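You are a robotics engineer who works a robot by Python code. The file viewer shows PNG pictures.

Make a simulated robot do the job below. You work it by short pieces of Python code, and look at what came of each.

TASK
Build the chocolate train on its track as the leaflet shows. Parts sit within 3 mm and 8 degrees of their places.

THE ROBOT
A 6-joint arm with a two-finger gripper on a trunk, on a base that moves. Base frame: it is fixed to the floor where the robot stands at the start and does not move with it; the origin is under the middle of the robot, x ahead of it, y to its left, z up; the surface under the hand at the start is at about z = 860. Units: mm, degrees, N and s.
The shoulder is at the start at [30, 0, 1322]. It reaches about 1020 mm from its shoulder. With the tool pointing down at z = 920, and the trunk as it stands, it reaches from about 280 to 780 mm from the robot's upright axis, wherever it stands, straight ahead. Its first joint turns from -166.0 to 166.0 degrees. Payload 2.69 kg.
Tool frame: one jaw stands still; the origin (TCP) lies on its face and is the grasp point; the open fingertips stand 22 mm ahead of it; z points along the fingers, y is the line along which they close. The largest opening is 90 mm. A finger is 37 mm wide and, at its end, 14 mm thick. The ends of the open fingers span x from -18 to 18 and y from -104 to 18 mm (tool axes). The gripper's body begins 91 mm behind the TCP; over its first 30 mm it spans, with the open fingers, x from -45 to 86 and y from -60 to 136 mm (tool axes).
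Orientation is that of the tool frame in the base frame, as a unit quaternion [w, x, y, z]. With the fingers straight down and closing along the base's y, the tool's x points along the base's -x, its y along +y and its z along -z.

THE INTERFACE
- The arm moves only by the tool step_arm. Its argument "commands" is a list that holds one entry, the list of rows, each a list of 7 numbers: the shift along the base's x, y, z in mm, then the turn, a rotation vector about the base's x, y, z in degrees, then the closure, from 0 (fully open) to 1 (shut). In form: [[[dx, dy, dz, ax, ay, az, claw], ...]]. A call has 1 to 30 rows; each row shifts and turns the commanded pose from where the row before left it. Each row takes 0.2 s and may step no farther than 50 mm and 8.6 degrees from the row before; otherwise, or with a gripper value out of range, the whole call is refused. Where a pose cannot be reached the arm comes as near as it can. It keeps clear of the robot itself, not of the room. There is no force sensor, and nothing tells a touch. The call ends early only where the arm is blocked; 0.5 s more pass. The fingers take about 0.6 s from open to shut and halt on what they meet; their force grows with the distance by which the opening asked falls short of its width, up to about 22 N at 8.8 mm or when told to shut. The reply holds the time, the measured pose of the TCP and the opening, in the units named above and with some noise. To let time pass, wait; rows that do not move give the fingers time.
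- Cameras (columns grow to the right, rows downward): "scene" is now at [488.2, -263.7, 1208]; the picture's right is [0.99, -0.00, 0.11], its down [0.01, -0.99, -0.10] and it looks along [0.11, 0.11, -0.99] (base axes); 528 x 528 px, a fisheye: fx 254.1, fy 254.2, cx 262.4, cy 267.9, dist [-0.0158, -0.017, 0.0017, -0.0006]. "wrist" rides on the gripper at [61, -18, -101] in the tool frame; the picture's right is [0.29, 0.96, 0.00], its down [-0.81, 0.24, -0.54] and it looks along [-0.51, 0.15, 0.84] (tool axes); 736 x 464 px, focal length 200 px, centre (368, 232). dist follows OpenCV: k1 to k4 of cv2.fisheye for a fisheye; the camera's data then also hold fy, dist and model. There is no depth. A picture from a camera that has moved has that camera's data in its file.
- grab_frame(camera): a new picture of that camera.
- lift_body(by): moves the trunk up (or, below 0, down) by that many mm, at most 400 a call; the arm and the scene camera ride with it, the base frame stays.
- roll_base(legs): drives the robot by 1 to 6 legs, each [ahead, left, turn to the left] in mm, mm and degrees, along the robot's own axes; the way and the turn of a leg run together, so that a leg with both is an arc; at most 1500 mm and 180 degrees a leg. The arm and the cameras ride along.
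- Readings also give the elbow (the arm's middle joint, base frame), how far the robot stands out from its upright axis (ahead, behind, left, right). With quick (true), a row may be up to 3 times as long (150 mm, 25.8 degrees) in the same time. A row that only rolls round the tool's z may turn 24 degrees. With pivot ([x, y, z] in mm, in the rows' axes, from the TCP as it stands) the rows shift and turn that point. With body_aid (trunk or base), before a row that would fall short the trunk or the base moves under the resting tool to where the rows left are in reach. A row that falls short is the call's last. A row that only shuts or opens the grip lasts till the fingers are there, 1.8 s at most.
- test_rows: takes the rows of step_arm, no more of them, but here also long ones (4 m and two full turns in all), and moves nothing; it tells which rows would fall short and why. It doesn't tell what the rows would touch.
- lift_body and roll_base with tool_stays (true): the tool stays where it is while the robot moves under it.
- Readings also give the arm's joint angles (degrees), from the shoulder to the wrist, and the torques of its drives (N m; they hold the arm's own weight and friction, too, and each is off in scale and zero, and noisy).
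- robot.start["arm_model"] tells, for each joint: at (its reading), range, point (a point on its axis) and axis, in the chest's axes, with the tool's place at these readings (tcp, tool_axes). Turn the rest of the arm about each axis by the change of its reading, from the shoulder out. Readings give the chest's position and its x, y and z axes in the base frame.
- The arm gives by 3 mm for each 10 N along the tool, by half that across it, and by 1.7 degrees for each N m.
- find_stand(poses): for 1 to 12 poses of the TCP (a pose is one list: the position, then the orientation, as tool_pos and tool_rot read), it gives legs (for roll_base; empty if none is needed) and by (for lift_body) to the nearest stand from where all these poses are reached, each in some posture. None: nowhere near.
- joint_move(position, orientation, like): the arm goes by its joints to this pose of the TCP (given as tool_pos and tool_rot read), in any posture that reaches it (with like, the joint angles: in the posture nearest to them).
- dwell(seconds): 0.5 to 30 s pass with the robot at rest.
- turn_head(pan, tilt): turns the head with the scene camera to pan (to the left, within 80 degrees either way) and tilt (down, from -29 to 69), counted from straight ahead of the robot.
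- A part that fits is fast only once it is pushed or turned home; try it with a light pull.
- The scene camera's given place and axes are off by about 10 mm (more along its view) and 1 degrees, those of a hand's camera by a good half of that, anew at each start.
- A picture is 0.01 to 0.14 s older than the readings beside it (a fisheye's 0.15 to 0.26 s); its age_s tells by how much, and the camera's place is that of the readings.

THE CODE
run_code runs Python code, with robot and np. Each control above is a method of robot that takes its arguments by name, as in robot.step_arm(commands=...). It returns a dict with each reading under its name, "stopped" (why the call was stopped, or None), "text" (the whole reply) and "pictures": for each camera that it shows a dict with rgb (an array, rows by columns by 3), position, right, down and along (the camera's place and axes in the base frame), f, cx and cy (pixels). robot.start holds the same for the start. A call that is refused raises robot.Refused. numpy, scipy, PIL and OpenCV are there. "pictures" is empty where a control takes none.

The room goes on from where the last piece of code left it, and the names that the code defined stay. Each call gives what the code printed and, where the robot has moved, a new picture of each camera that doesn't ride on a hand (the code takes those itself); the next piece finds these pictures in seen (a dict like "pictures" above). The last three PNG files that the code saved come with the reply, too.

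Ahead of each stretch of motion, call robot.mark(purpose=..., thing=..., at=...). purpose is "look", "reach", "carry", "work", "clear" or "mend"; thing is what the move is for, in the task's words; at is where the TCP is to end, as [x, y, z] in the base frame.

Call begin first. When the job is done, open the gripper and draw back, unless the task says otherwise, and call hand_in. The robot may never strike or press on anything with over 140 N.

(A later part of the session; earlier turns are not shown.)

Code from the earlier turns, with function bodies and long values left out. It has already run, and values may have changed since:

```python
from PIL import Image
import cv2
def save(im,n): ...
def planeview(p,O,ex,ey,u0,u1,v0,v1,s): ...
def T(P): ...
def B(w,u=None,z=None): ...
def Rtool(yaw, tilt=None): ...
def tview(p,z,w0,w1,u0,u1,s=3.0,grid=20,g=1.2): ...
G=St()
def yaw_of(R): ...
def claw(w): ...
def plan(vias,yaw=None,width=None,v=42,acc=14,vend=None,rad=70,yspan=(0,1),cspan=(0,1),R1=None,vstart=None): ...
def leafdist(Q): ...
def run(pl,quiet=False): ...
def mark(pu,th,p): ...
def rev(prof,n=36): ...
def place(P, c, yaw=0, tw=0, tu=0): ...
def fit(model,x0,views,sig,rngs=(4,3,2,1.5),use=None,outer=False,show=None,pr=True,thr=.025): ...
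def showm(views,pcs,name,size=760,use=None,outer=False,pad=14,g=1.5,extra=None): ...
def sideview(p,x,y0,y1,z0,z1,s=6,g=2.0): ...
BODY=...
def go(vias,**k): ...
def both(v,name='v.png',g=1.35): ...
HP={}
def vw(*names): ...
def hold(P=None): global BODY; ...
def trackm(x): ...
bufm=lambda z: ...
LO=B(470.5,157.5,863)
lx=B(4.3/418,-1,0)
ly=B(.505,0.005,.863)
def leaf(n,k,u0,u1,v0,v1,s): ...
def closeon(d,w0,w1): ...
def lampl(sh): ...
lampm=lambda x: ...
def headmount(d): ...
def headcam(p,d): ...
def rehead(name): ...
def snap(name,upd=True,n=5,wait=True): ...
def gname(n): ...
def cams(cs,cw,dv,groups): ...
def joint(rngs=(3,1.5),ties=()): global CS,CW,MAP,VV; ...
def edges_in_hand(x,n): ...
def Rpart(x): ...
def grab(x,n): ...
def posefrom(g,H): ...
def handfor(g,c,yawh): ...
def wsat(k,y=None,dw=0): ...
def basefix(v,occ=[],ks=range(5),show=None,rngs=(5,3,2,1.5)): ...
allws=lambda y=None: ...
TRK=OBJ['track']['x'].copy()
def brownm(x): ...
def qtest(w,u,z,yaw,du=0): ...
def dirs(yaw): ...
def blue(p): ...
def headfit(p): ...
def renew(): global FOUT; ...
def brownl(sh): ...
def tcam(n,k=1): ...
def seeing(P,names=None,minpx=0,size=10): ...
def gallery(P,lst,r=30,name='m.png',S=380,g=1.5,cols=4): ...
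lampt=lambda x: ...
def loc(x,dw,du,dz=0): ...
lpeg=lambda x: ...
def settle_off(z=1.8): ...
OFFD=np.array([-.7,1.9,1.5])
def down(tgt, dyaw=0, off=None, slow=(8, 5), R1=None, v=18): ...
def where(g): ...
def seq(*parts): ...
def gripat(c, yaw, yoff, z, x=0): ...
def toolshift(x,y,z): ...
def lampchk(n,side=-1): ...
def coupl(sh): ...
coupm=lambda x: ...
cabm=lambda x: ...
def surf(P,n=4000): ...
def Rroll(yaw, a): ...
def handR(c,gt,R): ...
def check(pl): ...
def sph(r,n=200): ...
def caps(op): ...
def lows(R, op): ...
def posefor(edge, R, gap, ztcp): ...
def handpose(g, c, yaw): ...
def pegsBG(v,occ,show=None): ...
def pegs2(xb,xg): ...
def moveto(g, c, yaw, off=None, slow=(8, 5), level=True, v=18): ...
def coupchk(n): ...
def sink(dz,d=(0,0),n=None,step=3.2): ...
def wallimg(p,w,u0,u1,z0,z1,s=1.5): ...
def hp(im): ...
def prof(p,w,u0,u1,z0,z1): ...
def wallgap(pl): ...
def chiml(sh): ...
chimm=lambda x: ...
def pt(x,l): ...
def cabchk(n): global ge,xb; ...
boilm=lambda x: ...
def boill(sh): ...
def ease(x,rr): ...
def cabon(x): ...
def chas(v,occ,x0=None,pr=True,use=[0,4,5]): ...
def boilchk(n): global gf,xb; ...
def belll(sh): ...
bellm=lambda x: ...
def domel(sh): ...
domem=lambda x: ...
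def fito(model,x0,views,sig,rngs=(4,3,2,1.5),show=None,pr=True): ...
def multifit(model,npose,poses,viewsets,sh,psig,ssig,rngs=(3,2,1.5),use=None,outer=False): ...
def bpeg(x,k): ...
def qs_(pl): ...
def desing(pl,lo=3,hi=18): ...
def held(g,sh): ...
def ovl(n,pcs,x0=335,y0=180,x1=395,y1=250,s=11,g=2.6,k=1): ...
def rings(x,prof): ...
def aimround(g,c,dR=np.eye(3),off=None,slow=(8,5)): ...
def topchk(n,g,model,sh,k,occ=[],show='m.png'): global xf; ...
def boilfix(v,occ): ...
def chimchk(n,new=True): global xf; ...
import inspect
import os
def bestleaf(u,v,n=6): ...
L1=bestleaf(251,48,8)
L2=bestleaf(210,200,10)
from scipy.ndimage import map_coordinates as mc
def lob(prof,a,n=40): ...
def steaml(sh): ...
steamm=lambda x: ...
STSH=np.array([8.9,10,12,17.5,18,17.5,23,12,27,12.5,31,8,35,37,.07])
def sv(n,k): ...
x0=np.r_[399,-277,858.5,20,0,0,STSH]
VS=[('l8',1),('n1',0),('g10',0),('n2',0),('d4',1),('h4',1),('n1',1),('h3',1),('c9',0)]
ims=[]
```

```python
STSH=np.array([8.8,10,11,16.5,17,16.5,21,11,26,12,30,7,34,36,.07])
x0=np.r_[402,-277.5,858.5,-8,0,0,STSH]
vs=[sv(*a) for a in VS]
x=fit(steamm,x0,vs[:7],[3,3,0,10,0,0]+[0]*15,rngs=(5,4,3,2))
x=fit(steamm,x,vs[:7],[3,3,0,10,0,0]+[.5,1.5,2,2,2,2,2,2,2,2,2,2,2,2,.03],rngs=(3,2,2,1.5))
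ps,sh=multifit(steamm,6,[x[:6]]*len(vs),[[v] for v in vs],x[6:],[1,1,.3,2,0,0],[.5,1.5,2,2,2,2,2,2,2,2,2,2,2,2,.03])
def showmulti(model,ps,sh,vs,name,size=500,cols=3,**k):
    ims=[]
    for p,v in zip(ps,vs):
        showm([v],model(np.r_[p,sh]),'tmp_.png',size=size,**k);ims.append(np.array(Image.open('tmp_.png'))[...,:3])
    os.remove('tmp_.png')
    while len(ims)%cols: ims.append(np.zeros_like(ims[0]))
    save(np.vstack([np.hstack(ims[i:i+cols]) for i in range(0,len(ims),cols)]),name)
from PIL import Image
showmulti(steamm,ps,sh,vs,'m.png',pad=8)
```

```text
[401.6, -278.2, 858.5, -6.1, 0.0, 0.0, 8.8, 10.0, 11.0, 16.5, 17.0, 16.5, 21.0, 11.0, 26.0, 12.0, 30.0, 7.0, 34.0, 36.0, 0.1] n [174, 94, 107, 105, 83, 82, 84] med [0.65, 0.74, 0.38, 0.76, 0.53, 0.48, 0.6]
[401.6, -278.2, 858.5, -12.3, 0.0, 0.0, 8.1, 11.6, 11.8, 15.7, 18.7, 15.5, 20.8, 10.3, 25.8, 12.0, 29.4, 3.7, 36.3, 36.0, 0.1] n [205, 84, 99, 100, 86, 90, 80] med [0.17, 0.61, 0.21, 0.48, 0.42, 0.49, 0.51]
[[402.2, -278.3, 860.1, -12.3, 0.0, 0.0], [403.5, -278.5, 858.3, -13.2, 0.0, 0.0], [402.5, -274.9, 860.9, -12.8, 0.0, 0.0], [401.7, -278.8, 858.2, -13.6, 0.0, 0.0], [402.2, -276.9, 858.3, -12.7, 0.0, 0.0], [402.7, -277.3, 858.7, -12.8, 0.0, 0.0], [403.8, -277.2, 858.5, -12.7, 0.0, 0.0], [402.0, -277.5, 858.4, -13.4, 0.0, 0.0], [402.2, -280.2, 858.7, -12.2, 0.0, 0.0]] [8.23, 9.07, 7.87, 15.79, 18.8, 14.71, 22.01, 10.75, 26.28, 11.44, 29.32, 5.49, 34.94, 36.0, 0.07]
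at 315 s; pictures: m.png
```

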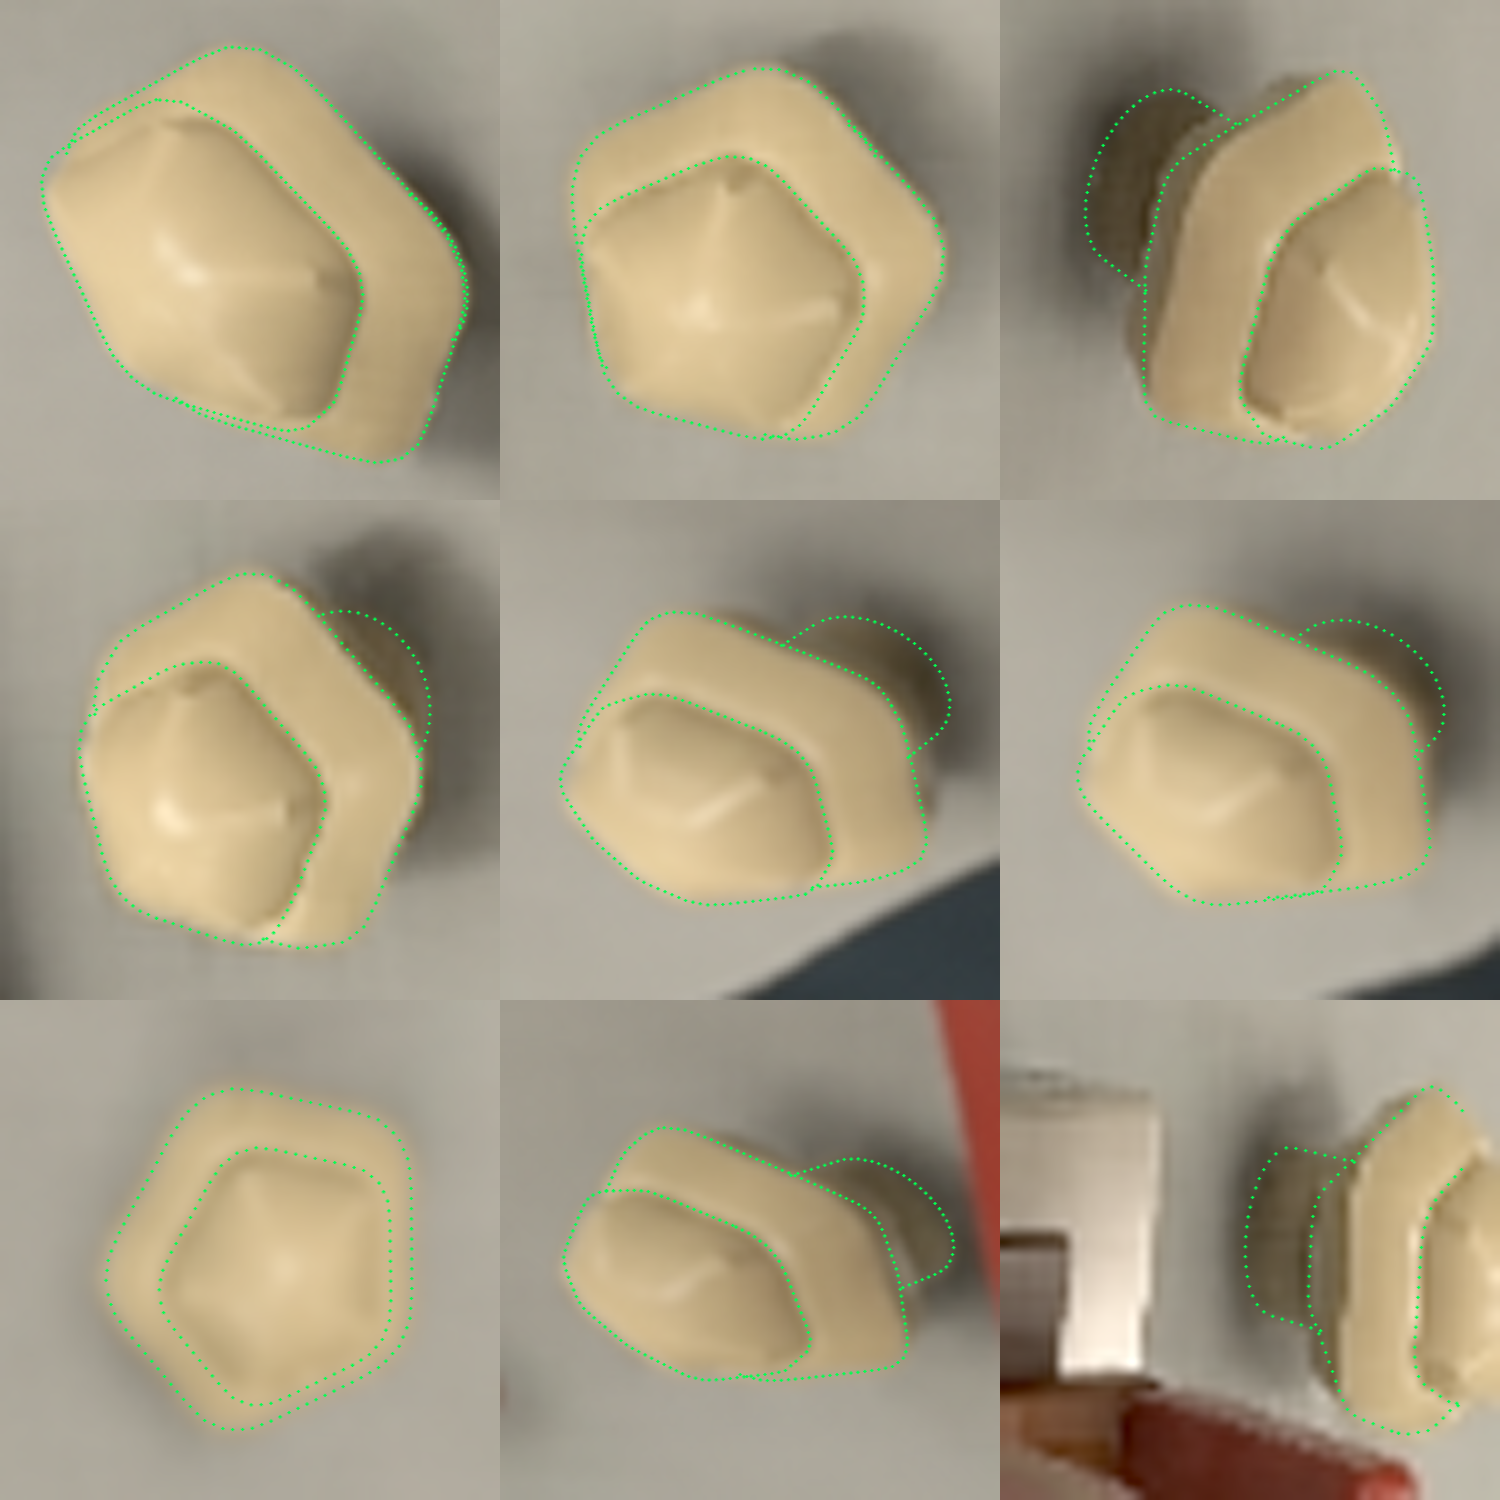

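```python
L1=bestleaf(66,78,8);print(L1);L2=bestleaf(274,172,8);print(L2)
ims=[leaf(n,k,50,90,52,92,12) for d,n,k in L1[:3]]+[leaf(n,k,256,320,150,190,7.5)[:300] for d,n,k in L2[:3]]
save(np.vstack([np.hstack(ims[:3]),np.hstack(ims[3:])]),'a.png')
gallery((402,-278,876),[(0,'c9',0),(0,'c8',0),(0,'g10',0),(0,'g9',0),(0,'d3',1),(0,'h3',1),(0,'c11',1),(0,'c8',1)],r=24,name='m.png',g=2.2)
```

```text
[(90, 'f7', 0), (95, 'f6', 0), (101, 'k7', 0), (102, 'f5', 0), (109, 'f4', 0), (129, 'l4', 0), (139, 'j7', 0), (145, 'j6', 0)]
[(177, '0', 0), (215, 'g9', 1), (272, 'c11', 1), (273, 'c10', 1), (274, 'c9', 1), (275, '0', 1), (280, 'c8', 1), (302, 'k7', 1)]
at 315 s; pictures: a.png, m.png
```

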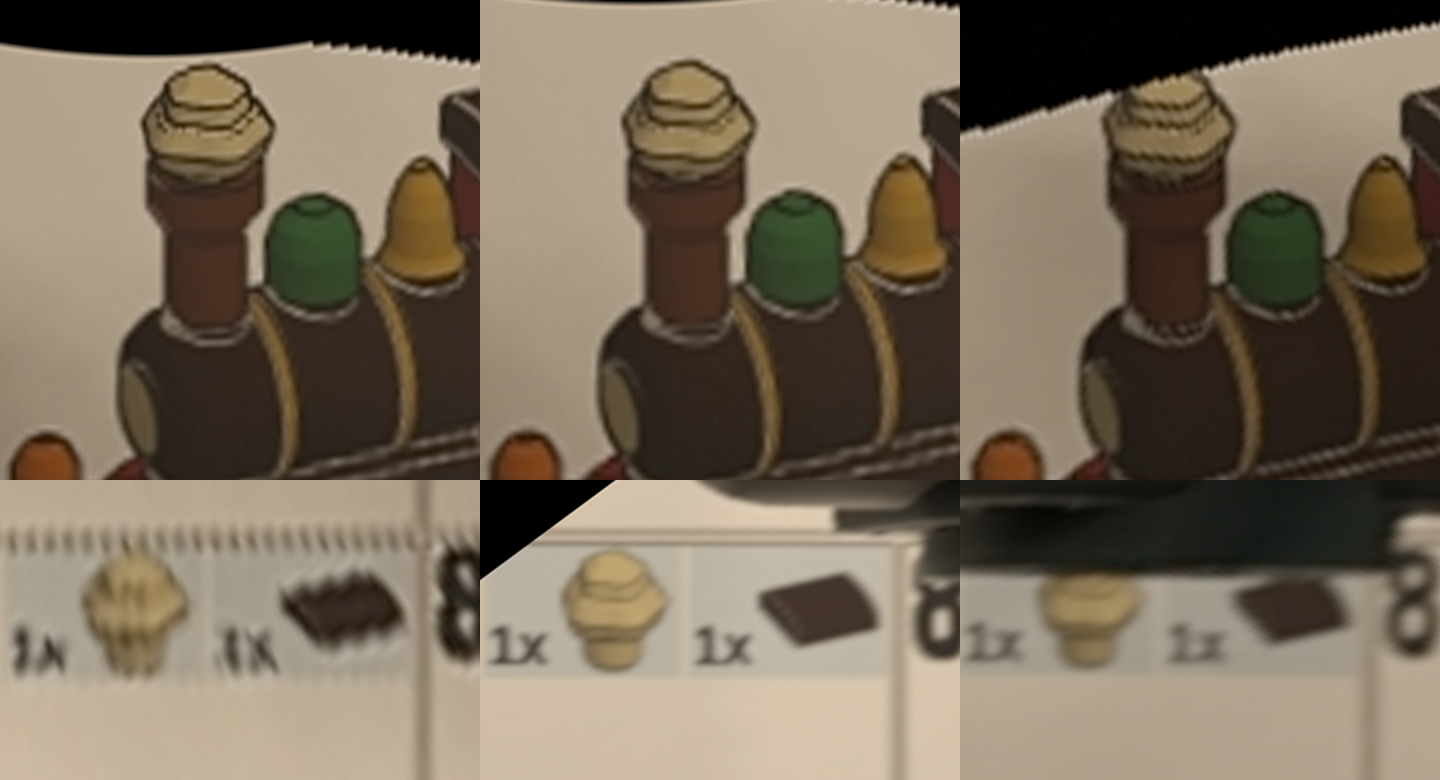

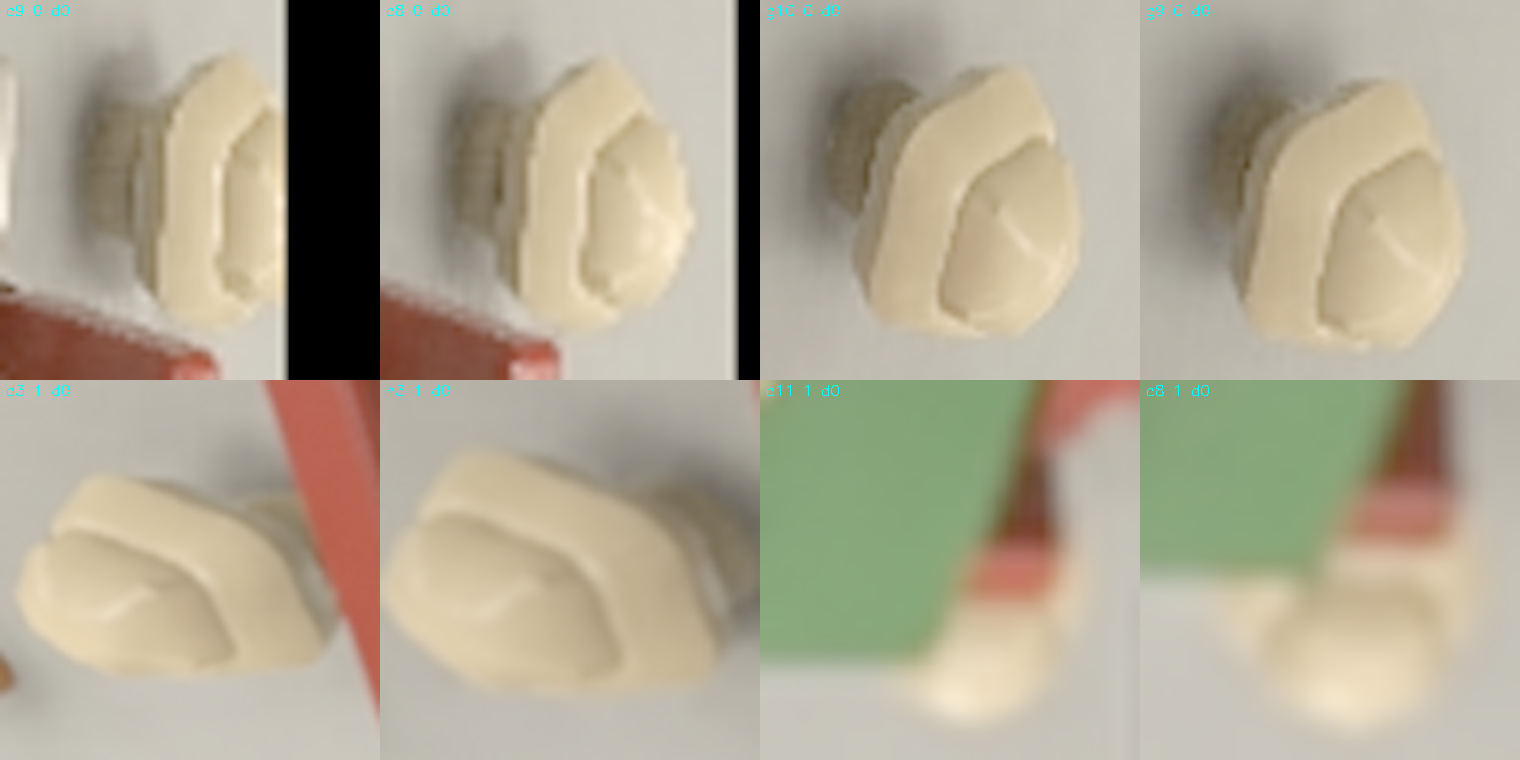

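```python
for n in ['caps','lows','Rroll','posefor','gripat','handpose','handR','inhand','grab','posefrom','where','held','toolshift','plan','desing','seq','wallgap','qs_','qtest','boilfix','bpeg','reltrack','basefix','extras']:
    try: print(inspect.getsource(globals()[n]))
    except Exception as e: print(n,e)
for op in (20,28,31,36,45,57,63): print(op,np.round(caps(op),1))
```

```text
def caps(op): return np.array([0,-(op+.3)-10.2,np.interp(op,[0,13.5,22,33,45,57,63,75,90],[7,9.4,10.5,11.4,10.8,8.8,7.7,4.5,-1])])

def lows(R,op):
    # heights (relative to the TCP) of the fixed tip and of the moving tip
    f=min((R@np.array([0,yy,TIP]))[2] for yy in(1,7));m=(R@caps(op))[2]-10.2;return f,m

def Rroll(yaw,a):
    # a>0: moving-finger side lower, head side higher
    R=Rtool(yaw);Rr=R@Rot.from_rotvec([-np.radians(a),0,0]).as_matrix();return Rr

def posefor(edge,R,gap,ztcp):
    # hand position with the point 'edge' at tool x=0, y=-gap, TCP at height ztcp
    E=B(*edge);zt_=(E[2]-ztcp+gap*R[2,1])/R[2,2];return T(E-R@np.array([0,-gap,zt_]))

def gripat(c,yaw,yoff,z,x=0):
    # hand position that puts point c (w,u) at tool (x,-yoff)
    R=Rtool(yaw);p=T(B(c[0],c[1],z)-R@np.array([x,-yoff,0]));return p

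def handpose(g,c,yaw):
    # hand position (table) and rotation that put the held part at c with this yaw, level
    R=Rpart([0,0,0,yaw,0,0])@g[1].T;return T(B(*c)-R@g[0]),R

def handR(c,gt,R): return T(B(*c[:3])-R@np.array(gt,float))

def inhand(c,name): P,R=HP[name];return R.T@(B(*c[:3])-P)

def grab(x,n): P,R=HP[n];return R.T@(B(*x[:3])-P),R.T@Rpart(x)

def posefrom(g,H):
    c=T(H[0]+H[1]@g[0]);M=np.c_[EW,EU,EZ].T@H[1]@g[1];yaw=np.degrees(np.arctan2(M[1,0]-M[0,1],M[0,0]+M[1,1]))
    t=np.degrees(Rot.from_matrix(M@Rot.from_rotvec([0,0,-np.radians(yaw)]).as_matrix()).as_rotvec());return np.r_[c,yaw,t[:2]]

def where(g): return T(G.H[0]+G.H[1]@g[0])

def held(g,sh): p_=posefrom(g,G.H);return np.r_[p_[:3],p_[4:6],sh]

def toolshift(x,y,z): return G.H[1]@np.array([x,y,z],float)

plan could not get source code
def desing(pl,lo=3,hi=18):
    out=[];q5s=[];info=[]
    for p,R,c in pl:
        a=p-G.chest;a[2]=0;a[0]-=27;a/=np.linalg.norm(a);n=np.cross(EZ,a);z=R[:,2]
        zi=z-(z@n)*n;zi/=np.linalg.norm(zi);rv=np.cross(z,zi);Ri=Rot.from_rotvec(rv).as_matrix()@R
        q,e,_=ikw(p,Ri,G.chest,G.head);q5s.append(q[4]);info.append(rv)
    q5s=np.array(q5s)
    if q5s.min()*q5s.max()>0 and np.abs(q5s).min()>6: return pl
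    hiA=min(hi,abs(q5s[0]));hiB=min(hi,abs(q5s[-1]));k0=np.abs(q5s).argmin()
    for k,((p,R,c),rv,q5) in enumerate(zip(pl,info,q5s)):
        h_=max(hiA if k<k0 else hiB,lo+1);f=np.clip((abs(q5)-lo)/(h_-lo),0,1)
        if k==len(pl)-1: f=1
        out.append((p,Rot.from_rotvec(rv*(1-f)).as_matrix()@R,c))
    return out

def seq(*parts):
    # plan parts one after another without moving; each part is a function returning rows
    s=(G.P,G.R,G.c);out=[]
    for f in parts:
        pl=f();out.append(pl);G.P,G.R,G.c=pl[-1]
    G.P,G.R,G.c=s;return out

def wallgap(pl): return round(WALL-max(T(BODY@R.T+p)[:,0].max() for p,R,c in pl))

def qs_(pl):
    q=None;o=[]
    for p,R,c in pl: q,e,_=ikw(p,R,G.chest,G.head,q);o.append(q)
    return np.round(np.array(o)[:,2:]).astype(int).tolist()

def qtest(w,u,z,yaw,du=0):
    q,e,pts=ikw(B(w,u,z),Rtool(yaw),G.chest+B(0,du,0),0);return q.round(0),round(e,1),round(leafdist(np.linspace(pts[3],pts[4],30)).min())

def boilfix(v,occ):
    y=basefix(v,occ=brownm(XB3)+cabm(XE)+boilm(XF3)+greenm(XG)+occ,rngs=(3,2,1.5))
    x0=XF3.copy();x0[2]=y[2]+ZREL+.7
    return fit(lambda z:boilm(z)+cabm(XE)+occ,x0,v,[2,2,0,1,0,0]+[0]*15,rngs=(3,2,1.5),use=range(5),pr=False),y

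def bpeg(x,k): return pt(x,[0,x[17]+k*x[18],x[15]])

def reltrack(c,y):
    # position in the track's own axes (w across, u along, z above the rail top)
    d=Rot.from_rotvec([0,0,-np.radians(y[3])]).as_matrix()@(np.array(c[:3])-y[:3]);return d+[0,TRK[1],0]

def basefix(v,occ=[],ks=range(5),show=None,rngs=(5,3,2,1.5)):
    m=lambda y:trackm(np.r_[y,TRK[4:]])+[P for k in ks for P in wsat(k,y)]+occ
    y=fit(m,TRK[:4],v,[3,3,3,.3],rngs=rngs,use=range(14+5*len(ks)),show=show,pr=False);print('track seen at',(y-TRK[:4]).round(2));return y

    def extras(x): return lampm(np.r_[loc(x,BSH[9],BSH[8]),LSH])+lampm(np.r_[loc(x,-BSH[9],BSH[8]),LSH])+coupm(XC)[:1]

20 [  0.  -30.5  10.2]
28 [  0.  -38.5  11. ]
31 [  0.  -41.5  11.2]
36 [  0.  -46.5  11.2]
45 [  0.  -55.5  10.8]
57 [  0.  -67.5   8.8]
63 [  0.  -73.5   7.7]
at 315 s; pictures: none, as the robot has not moved
```

```python
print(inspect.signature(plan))
v=vw('m7');both(v)
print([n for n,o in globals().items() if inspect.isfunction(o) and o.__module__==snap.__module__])
```

```text
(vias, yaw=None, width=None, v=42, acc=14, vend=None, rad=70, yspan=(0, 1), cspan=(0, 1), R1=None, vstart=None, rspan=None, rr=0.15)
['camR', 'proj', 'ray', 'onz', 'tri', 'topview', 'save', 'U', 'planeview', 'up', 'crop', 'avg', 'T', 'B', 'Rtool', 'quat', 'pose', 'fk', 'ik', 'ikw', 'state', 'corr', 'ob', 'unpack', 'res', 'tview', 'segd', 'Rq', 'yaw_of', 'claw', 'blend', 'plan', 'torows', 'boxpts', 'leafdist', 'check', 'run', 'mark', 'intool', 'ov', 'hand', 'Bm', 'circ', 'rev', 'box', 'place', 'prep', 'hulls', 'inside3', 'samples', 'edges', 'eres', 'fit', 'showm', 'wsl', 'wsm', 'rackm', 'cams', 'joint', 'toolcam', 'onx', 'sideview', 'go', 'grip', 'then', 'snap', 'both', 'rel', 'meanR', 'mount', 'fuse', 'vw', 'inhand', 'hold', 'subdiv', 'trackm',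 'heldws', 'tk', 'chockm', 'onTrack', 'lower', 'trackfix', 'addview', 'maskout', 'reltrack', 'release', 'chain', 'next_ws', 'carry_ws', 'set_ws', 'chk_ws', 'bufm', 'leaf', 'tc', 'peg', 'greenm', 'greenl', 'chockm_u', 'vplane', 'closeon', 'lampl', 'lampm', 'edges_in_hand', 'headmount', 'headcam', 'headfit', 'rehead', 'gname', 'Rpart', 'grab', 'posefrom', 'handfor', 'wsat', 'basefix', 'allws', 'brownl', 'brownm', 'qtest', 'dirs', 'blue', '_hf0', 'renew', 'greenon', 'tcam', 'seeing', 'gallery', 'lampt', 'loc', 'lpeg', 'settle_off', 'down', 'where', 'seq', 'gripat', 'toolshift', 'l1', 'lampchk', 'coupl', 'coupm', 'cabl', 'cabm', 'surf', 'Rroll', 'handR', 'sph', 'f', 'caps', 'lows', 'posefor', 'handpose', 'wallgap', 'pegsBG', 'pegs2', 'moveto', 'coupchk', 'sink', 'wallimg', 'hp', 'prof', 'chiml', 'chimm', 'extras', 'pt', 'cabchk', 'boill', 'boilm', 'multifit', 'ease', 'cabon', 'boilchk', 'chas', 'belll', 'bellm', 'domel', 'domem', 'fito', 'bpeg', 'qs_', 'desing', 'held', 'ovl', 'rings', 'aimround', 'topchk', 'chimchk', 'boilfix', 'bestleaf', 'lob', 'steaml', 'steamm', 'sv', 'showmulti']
at 315 s; pictures: v.png
```

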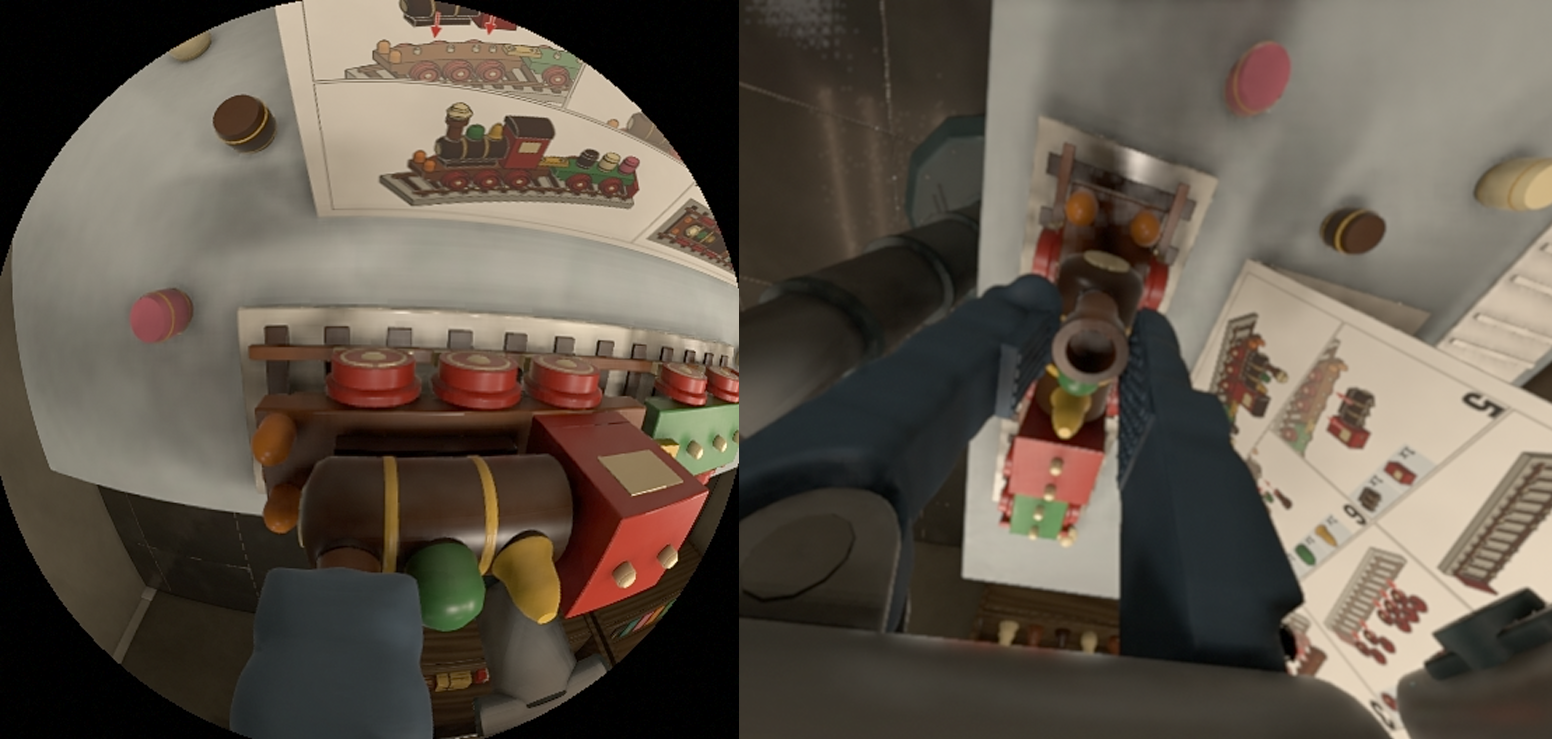

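```python
def steaml(sh):
    rs,hs,r1,R,h2,r4,h4,r5,h5,r6,h6,h7,a=sh
    return [rev([(rs,0),(rs,hs)],28),lob([(r1,hs),(R-.02,h2-.3)],a),lob([(R,h2),(r4,h4)],a),lob([(r4,h4),(r5,h5),(r6,h6),(.5,h7)],a)]
STSH=np.array([8.4,10.5,11.5,15.9,19,10.8,26.3,11.5,29.3,5.5,34.8,36,.07])
VS=[('l8',1),('n1',0),('g10',0),('n2',0),('d4',1),('h4',1),('c8',0),('h3',1),('c9',0)];vs=[sv(*a) for a in VS]
ps0=[np.r_[402.2,-278.3,858.6,-12.8,0,0] for v in vs]
ps0=[fit(steamm,np.r_[p,STSH],[v],[3,3,0,1,0,0]+[0]*13,rngs=(4,3,2),pr=False)[:6] for p,v in zip(ps0,vs)]
ps,sh=multifit(steamm,6,ps0,[[v] for v in vs],STSH,[2,2,0,2,0,0],[.5,1.5,2,2,2,2,2,2,2,2,2,2,.03],rngs=(2,1.5,1.2))
showmulti(steamm,ps,sh,vs,'m.png',pad=8,g=2)
```

```text
[[401.7, -278.2, 858.6, -12.3, 0.0, 0.0], [403.7, -278.7, 858.6, -13.5, 0.0, 0.0], [401.5, -277.4, 858.6, -13.9, 0.0, 0.0], [402.0, -279.4, 858.6, -13.5, 0.0, 0.0], [401.6, -276.2, 858.6, -13.0, 0.0, 0.0], [402.4, -276.8, 858.6, -13.7, 0.0, 0.0], [402.0, -277.2, 858.6, -13.8, 0.0, 0.0], [401.4, -276.8, 858.6, -12.1, 0.0, 0.0], [402.3, -279.5, 858.6, -12.7, 0.0, 0.0]] [8.14, 9.85, 8.22, 15.9, 19.8, 10.75, 26.82, 10.91, 30.62, 5.33, 35.63, 36.0, 0.08]
at 315 s; pictures: m.png
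```

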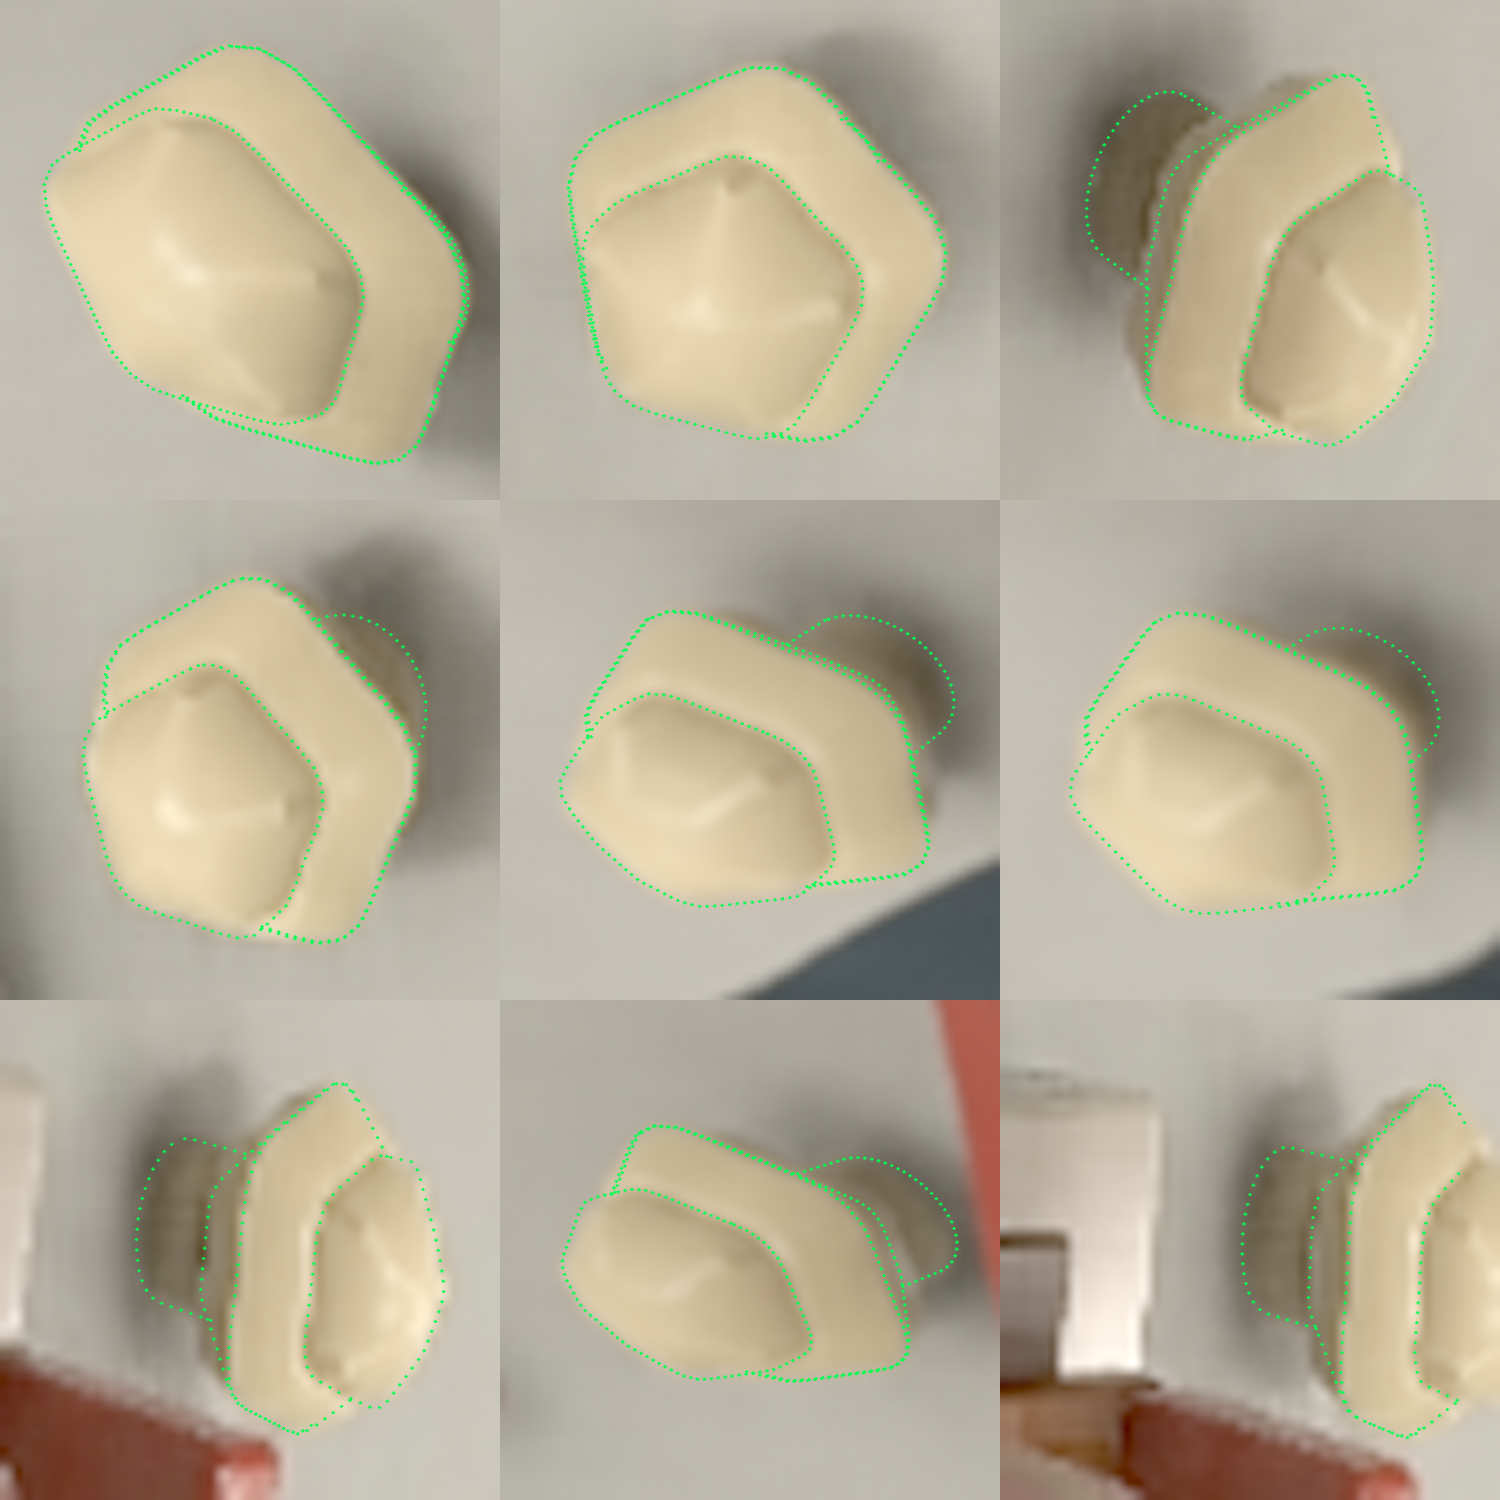

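```python
def steaml(sh):
    rs,hs,r1,R,h2,r4,h4,r5,h5,r6,h6,h7,a,rb,hb=sh
    return [rev([(rs,0),(rs,hs)],28),lob([(r1,hs),(rb,hb),(R-.02,h2-.3)],a),lob([(R,h2),(r4,h4)],a),lob([(r4,h4),(r5,h5),(r6,h6),(.5,h7)],a)]
S0=np.r_[sh,14.8,15.];S0[2]=9
ps,STSH=multifit(steamm,6,ps,[[v] for v in vs],S0,[2,2,0,2,0,0],[.5,1.5,2,2,2,2,2,2,2,2,2,2,.03,1,2],rngs=(2,1.5,1.2))
showmulti(steamm,[ps[i] for i in (2,4,6,7,8,3)],STSH,[vs[i] for i in (2,4,6,7,8,3)],'m.png',pad=8,g=2)
XS=np.r_[np.mean(ps,0),STSH];print(XS[:4])
hold(None)
YS=XS[3]-90;RV=STSH[3]*(1+STSH[12]);print(RV)
hv=gripat(XS[:2],YS,RV+4,858.6+29+52);print(hv)
p=T(G.P)
def f1(): return [(G.P,G.R,claw(31)),(G.P+B(.8,0,0),G.R,claw(36)),(G.P+B(1.5,0,0),G.R,claw(36))]
def f2():
    G.off=B(*OFFD);h=T(G.P)+OFFD
    return go([(h[0]+.5,h[1],1088),(385,-235,1075),(hv[0],hv[1],985),hv],yaw=YS,width=46,yspan=(.2,.8),cspan=(.15,.7),rad=45,vstart=(8,12),vend=(18,10))
o0=G.off.copy();pa,pb=seq(f1,f2);G.off=o0
print(check(pa+pb));print(np.round([np.r_[T(p),yaw_of(R),90*(1-c)] for p,R,c in pa+pb]).astype(int).tolist())
```

```text
[[402.2, -278.3, 858.6, -12.4, 0.0, 0.0], [404.0, -279.0, 858.6, -13.5, 0.0, 0.0], [402.1, -276.1, 858.6, -13.6, 0.0, 0.0], [402.3, -279.9, 858.6, -13.6, 0.0, 0.0], [400.9, -275.5, 858.6, -12.7, 0.0, 0.0], [402.0, -276.3, 858.6, -13.8, 0.0, 0.0], [402.2, -275.7, 858.6, -13.3, 0.0, 0.0], [400.8, -275.8, 858.6, -12.1, 0.0, 0.0], [402.6, -277.8, 858.6, -12.2, 0.0, 0.0]] [7.79, 11.63, 9.81, 15.8, 20.68, 10.74, 27.74, 10.52, 31.77, 5.17, 36.54, 36.0, 0.08, 15.14, 18.65]
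[ 402.1232431  -277.16407915  858.6         -13.02258943]
17.027854645663822
[ 422.61028866 -281.90239481  939.6       ]
rows 20 hand-leaflet 7 arm axis-leaflet 200 ikerr 0.0 max|q4| 1 q end [ 54.  73. 112.   1.  -4.  67.] | every row is in reach
False
[[370, 129, 1041, -90, 31], [371, 129, 1041, -90, 36], [371, 129, 1041, -90, 36], [371, 129, 1049, -90, 36], [372, 123, 1069, -90, 36], [373, 95, 1084, -90, 36], [375, 54, 1084, -90, 36], [376, 13, 1082, -91, 37], [378, -28, 1081, -93, 39], [379, -70, 1079, -95, 41], [381, -111, 1078, -97, 43], [382, -152, 1077, -98, 45], [384, -193, 1075, -100, 46], [390, -232, 1064, -102, 46], [402, -257, 1034, -103, 46], [415, -274, 1000, -103, 46], [421, -281, 972, -103, 46], [423, -283, 955, -103, 46], [423, -284, 946, -103, 46], [423, -284, 938, -103, 46]]
at 315 s; pictures: scene, m.png
```

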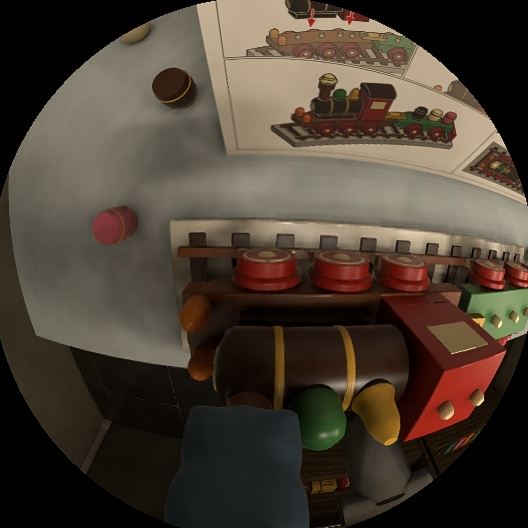

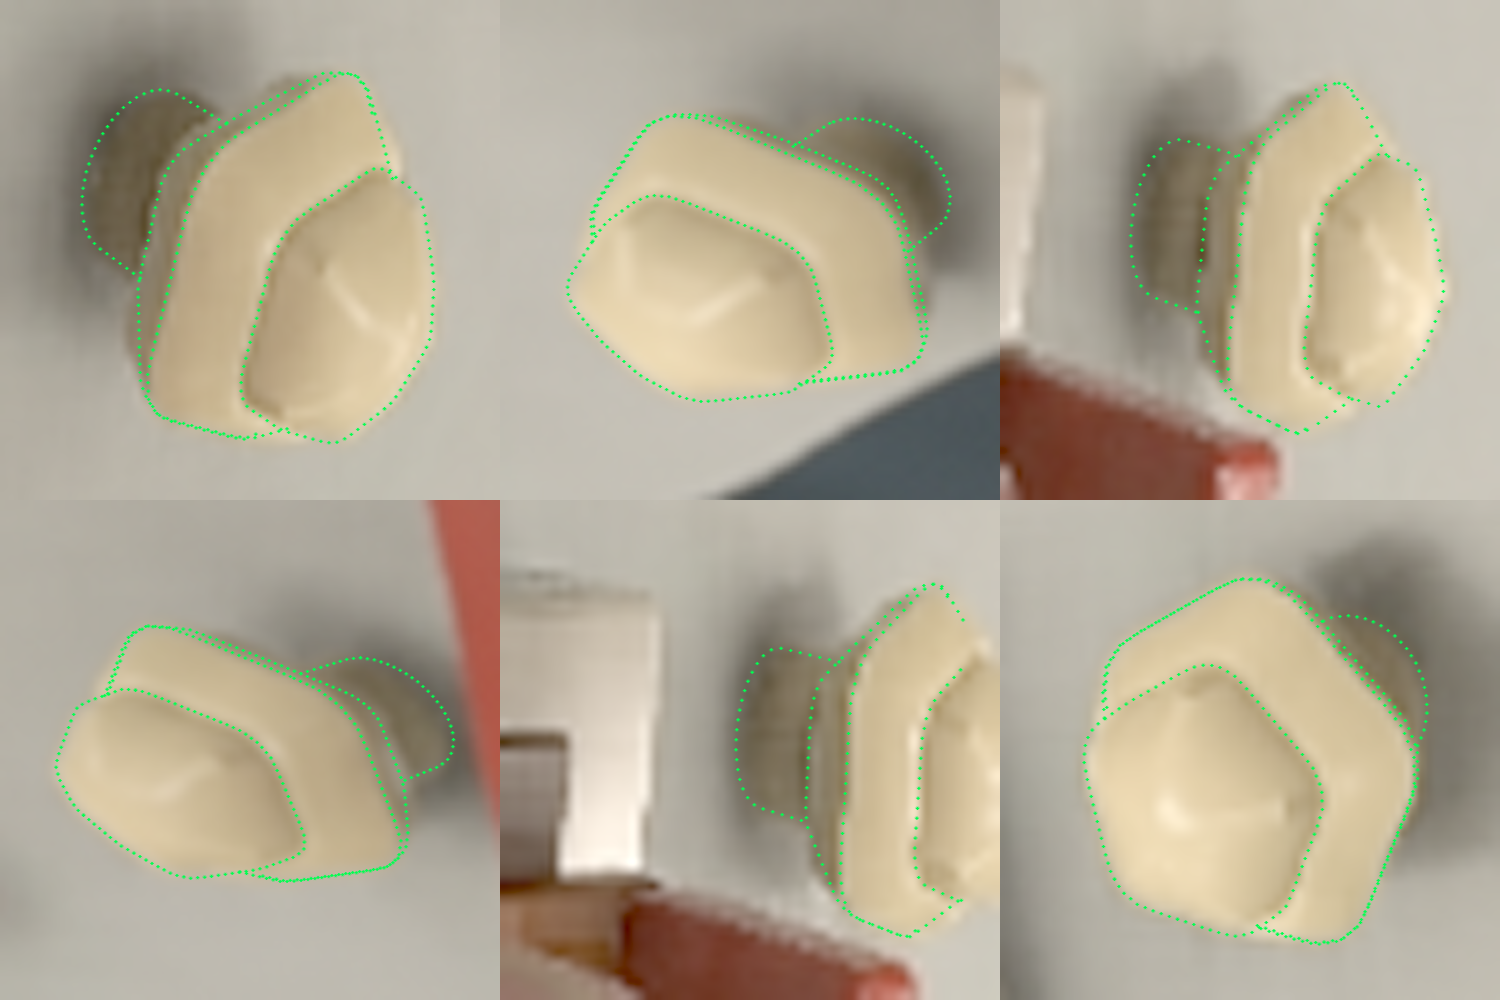

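```python
for Y in (YS,YS-5,YS-36,YS-72):
    for z in (887.6,910,940,980):
        p=gripat(XS[:2],Y,RV,z);P=BODY@Rtool(Y).T+B(*p);d=leafdist(P);k=d.argmin();print(round(Y),z,p.round(),d.min().round(1),BODY[k].round(),T(P[k]).round(),qtest(*p,Y)[0])
```

```text
-103 887.6 [ 419. -281.  888.] 1.0 [ 45.  99. -72.] [ 526. -260.  960.] [ 54.  80. 107.   0.  -6.  67.]
-103 910 [ 419. -281.  910.] 1.8 [ 45. 113. -72.] [ 539. -263.  982.] [ 54.  76. 110.   0.  -6.  67.]
-103 940 [ 419. -281.  940.] 4.9 [ 45. 126. -60.] [ 552. -266. 1000.] [ 54.  72. 113.   1.  -5.  67.]
-103 980 [ 419. -281.  980.] 10.5 [ 45. 140. -60.] [ 565. -269. 1040.] [ 54.  66. 117.   1.  -3.  67.]
-108 887.6 [ 418. -282.  888.] 7.2 [ 45.  86. -60.] [ 514. -266.  948.] [ 54.  80. 107.   0.  -6.  72.]
-108 910 [ 418. -282.  910.] 10.7 [ 45.  99. -60.] [ 527. -270.  970.] [ 54.  76. 109.   0.  -6.  72.]
-108 940 [ 418. -282.  940.] 16.4 [ 45. 113. -60.] [ 540. -275. 1000.] [ 54.  72. 113.   1.  -5.  72.]
-108 980 [ 418. -282.  980.] 23.1 [ 45. 140. -60.] [ 565. -283. 1040.] [ 54.  66. 117.   1.  -3.  72.]
-139 887.6 [ 413. -290.  888.] 24.9 [ 86.  60. -91.] [ 518. -279.  979.] [ 56.  80. 107.   1.  -6. 102.]
-139 910 [ 413. -290.  910.] 33.8 [ 86.  60. -91.] [ 518. -279. 1001.] [ 56.  76. 109.   1.  -6. 102.]
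-139 940 [ 413. -290.  940.] 47.3 [ 86.  60. -91.] [ 518. -279. 1031.] [ 56.  72. 113.   1.  -5. 102.]
-139 980 [ 413. -290.  980.] 66.5 [ 86.  60. -91.] [ 518. -279. 1071.] [ 56.  66. 117.   1.  -3. 102.]
-175 887.6 [ 404. -294.  888.] 43.6 [ 86. -24. -91.] [ 487. -263.  979.] [ 57.  80. 107.   0.  -7. 137.]
-175 910 [ 404. -294.  910.] 54.9 [ 86. -24. -91.] [ 487. -263. 1001.] [ 57.  76. 110.   0.  -7. 137.]
-175 940 [ 404. -294.  940.] 70.0 [ 86. -24. -91.] [ 487. -263. 1031.] [ 57.  72. 114.   1.  -6. 137.]
-175 980 [ 404. -294.  980.] 90.2 [ 86. -24. -91.] [ 487. -263. 1071.] [ 57.  66. 118.   1.  -4. 136.]
at 315 s; pictures: none, as the robot has not moved
```

```python
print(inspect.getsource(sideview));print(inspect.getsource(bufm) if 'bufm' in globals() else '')
TP=trackm(TRK);print([ (T(P).min(0).round().tolist(),T(P).max(0).round().tolist()) for P in TP][:4],len(TP))
P,R=HP['m1'];p=vw('m1')[1]
im=np.ascontiguousarray(planeview(p,P+R@np.array([19,0,0]),R[:,1],-R[:,2],-110,40,-35,100,7));im=((im/255.)**(1/2.)*255).astype(np.uint8)
for y in range(-100,41,20):
    for z in range(-100,31,20):
        cv2.drawMarker(im,(int((y+110)*7),int((100+z)*7)),(0,255,255),0,6,1);cv2.putText(im,'%d,%d'%(y,z),(int((y+110)*7)+3,int((100+z)*7)-3),0,.35,(0,255,255),1)
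save(im,'a.png')
save(np.hstack([tview(vw('n2')[0],859,280,560,-460,-180,2.7),tview(vw('l8')[1],859,280,560,-460,-180,2.7)]),'b.png')
```

```text
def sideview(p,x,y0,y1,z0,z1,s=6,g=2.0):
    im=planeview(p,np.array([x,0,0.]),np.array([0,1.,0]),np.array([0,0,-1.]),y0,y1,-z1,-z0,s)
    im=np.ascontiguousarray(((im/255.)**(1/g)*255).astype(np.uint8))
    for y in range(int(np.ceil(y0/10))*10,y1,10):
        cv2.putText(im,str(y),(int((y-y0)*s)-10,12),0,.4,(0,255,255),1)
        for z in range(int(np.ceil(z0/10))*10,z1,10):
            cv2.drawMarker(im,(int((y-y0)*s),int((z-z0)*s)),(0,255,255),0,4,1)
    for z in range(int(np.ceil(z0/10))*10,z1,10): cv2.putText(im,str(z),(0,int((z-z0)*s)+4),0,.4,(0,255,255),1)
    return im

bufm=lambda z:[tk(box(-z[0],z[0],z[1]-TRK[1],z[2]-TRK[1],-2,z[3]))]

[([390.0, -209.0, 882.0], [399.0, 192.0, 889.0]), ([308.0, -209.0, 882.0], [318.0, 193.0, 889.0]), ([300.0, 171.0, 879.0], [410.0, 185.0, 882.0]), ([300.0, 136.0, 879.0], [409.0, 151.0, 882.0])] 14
at 315 s; pictures: a.png, b.png
```

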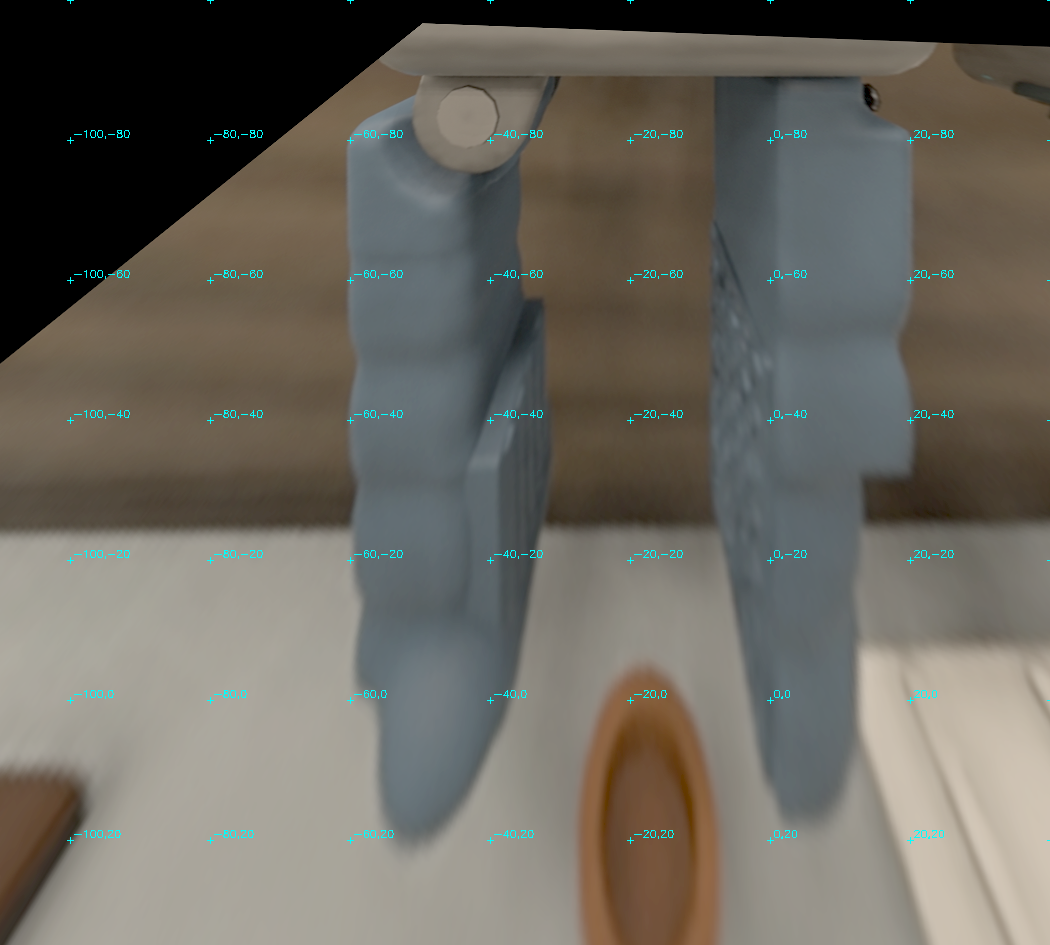

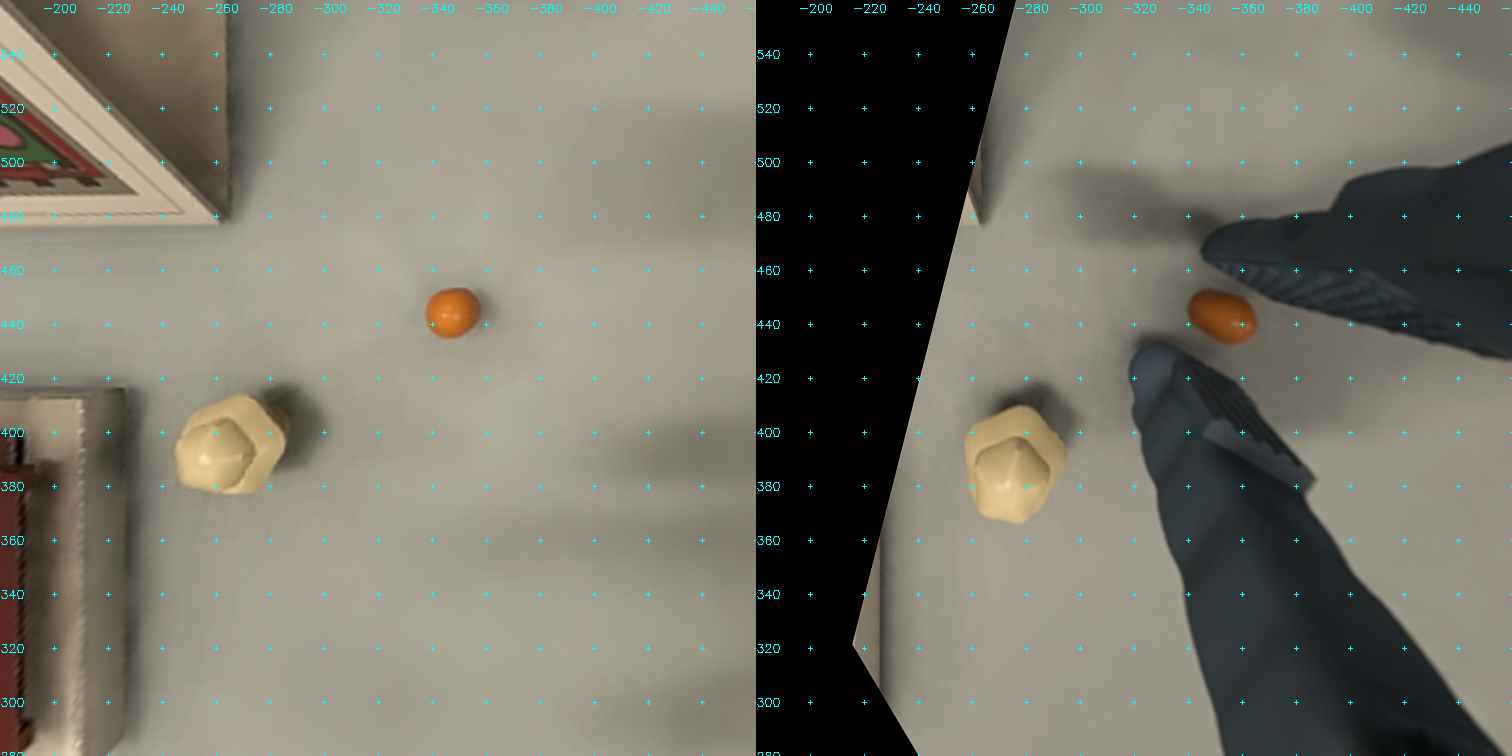

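```python
YS=XS[3]-90-72
hv=gripat(XS[:2],YS,RV+4,858.6+30+52);print(hv)
def f2():
    G.off=B(*OFFD);h=T(G.P)+OFFD
    return go([(h[0]+.5,h[1],1090),(392,-255,1070),(hv[0],hv[1],990),hv],yaw=YS,width=42,yspan=(.15,.85),cspan=(.15,.7),rad=45,vstart=(8,12),vend=(18,10))
o0=G.off.copy();pa,pb=seq(f1,f2);G.off=o0
ok=check(pa+pb);print(np.round([np.r_[T(p),yaw_of(R),90*(1-c)] for p,R,c in pa+pb]).astype(int).tolist())
if ok:
    p=T(G.H[0]);mark('clear','chimney',(p[0]+2,p[1],1070));run(pa+pb[:2],quiet=True) if False else None
print(ok)
```

```text
[ 403.94768235 -298.11263739  940.6       ]
rows 24 hand-leaflet 69 arm axis-leaflet 219 ikerr 0.0 max|q4| 1 q end [ 57.  72. 113.   1.  -5. 136.] | every row is in reach
[[370, 129, 1041, -90, 31], [371, 129, 1041, -90, 36], [371, 129, 1041, -90, 36], [371, 129, 1049, -90, 36], [372, 125, 1068, -90, 36], [373, 99, 1085, -90, 36], [375, 66, 1085, -90, 36], [377, 36, 1084, -94, 36], [378, 6, 1082, -101, 37], [380, -24, 1081, -109, 38], [382, -54, 1079, -117, 38], [383, -85, 1077, -125, 39], [385, -115, 1076, -133, 40], [387, -145, 1074, -140, 41], [388, -175, 1073, -148, 42], [390, -205, 1071, -156, 42], [392, -235, 1067, -164, 42], [395, -261, 1052, -171, 42], [399, -279, 1028, -175, 42], [402, -292, 998, -175, 42], [404, -298, 971, -175, 42], [405, -300, 956, -175, 42], [405, -300, 946, -175, 42], [405, -300, 939, -175, 42]]
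True
at 315 s; pictures: scene
```

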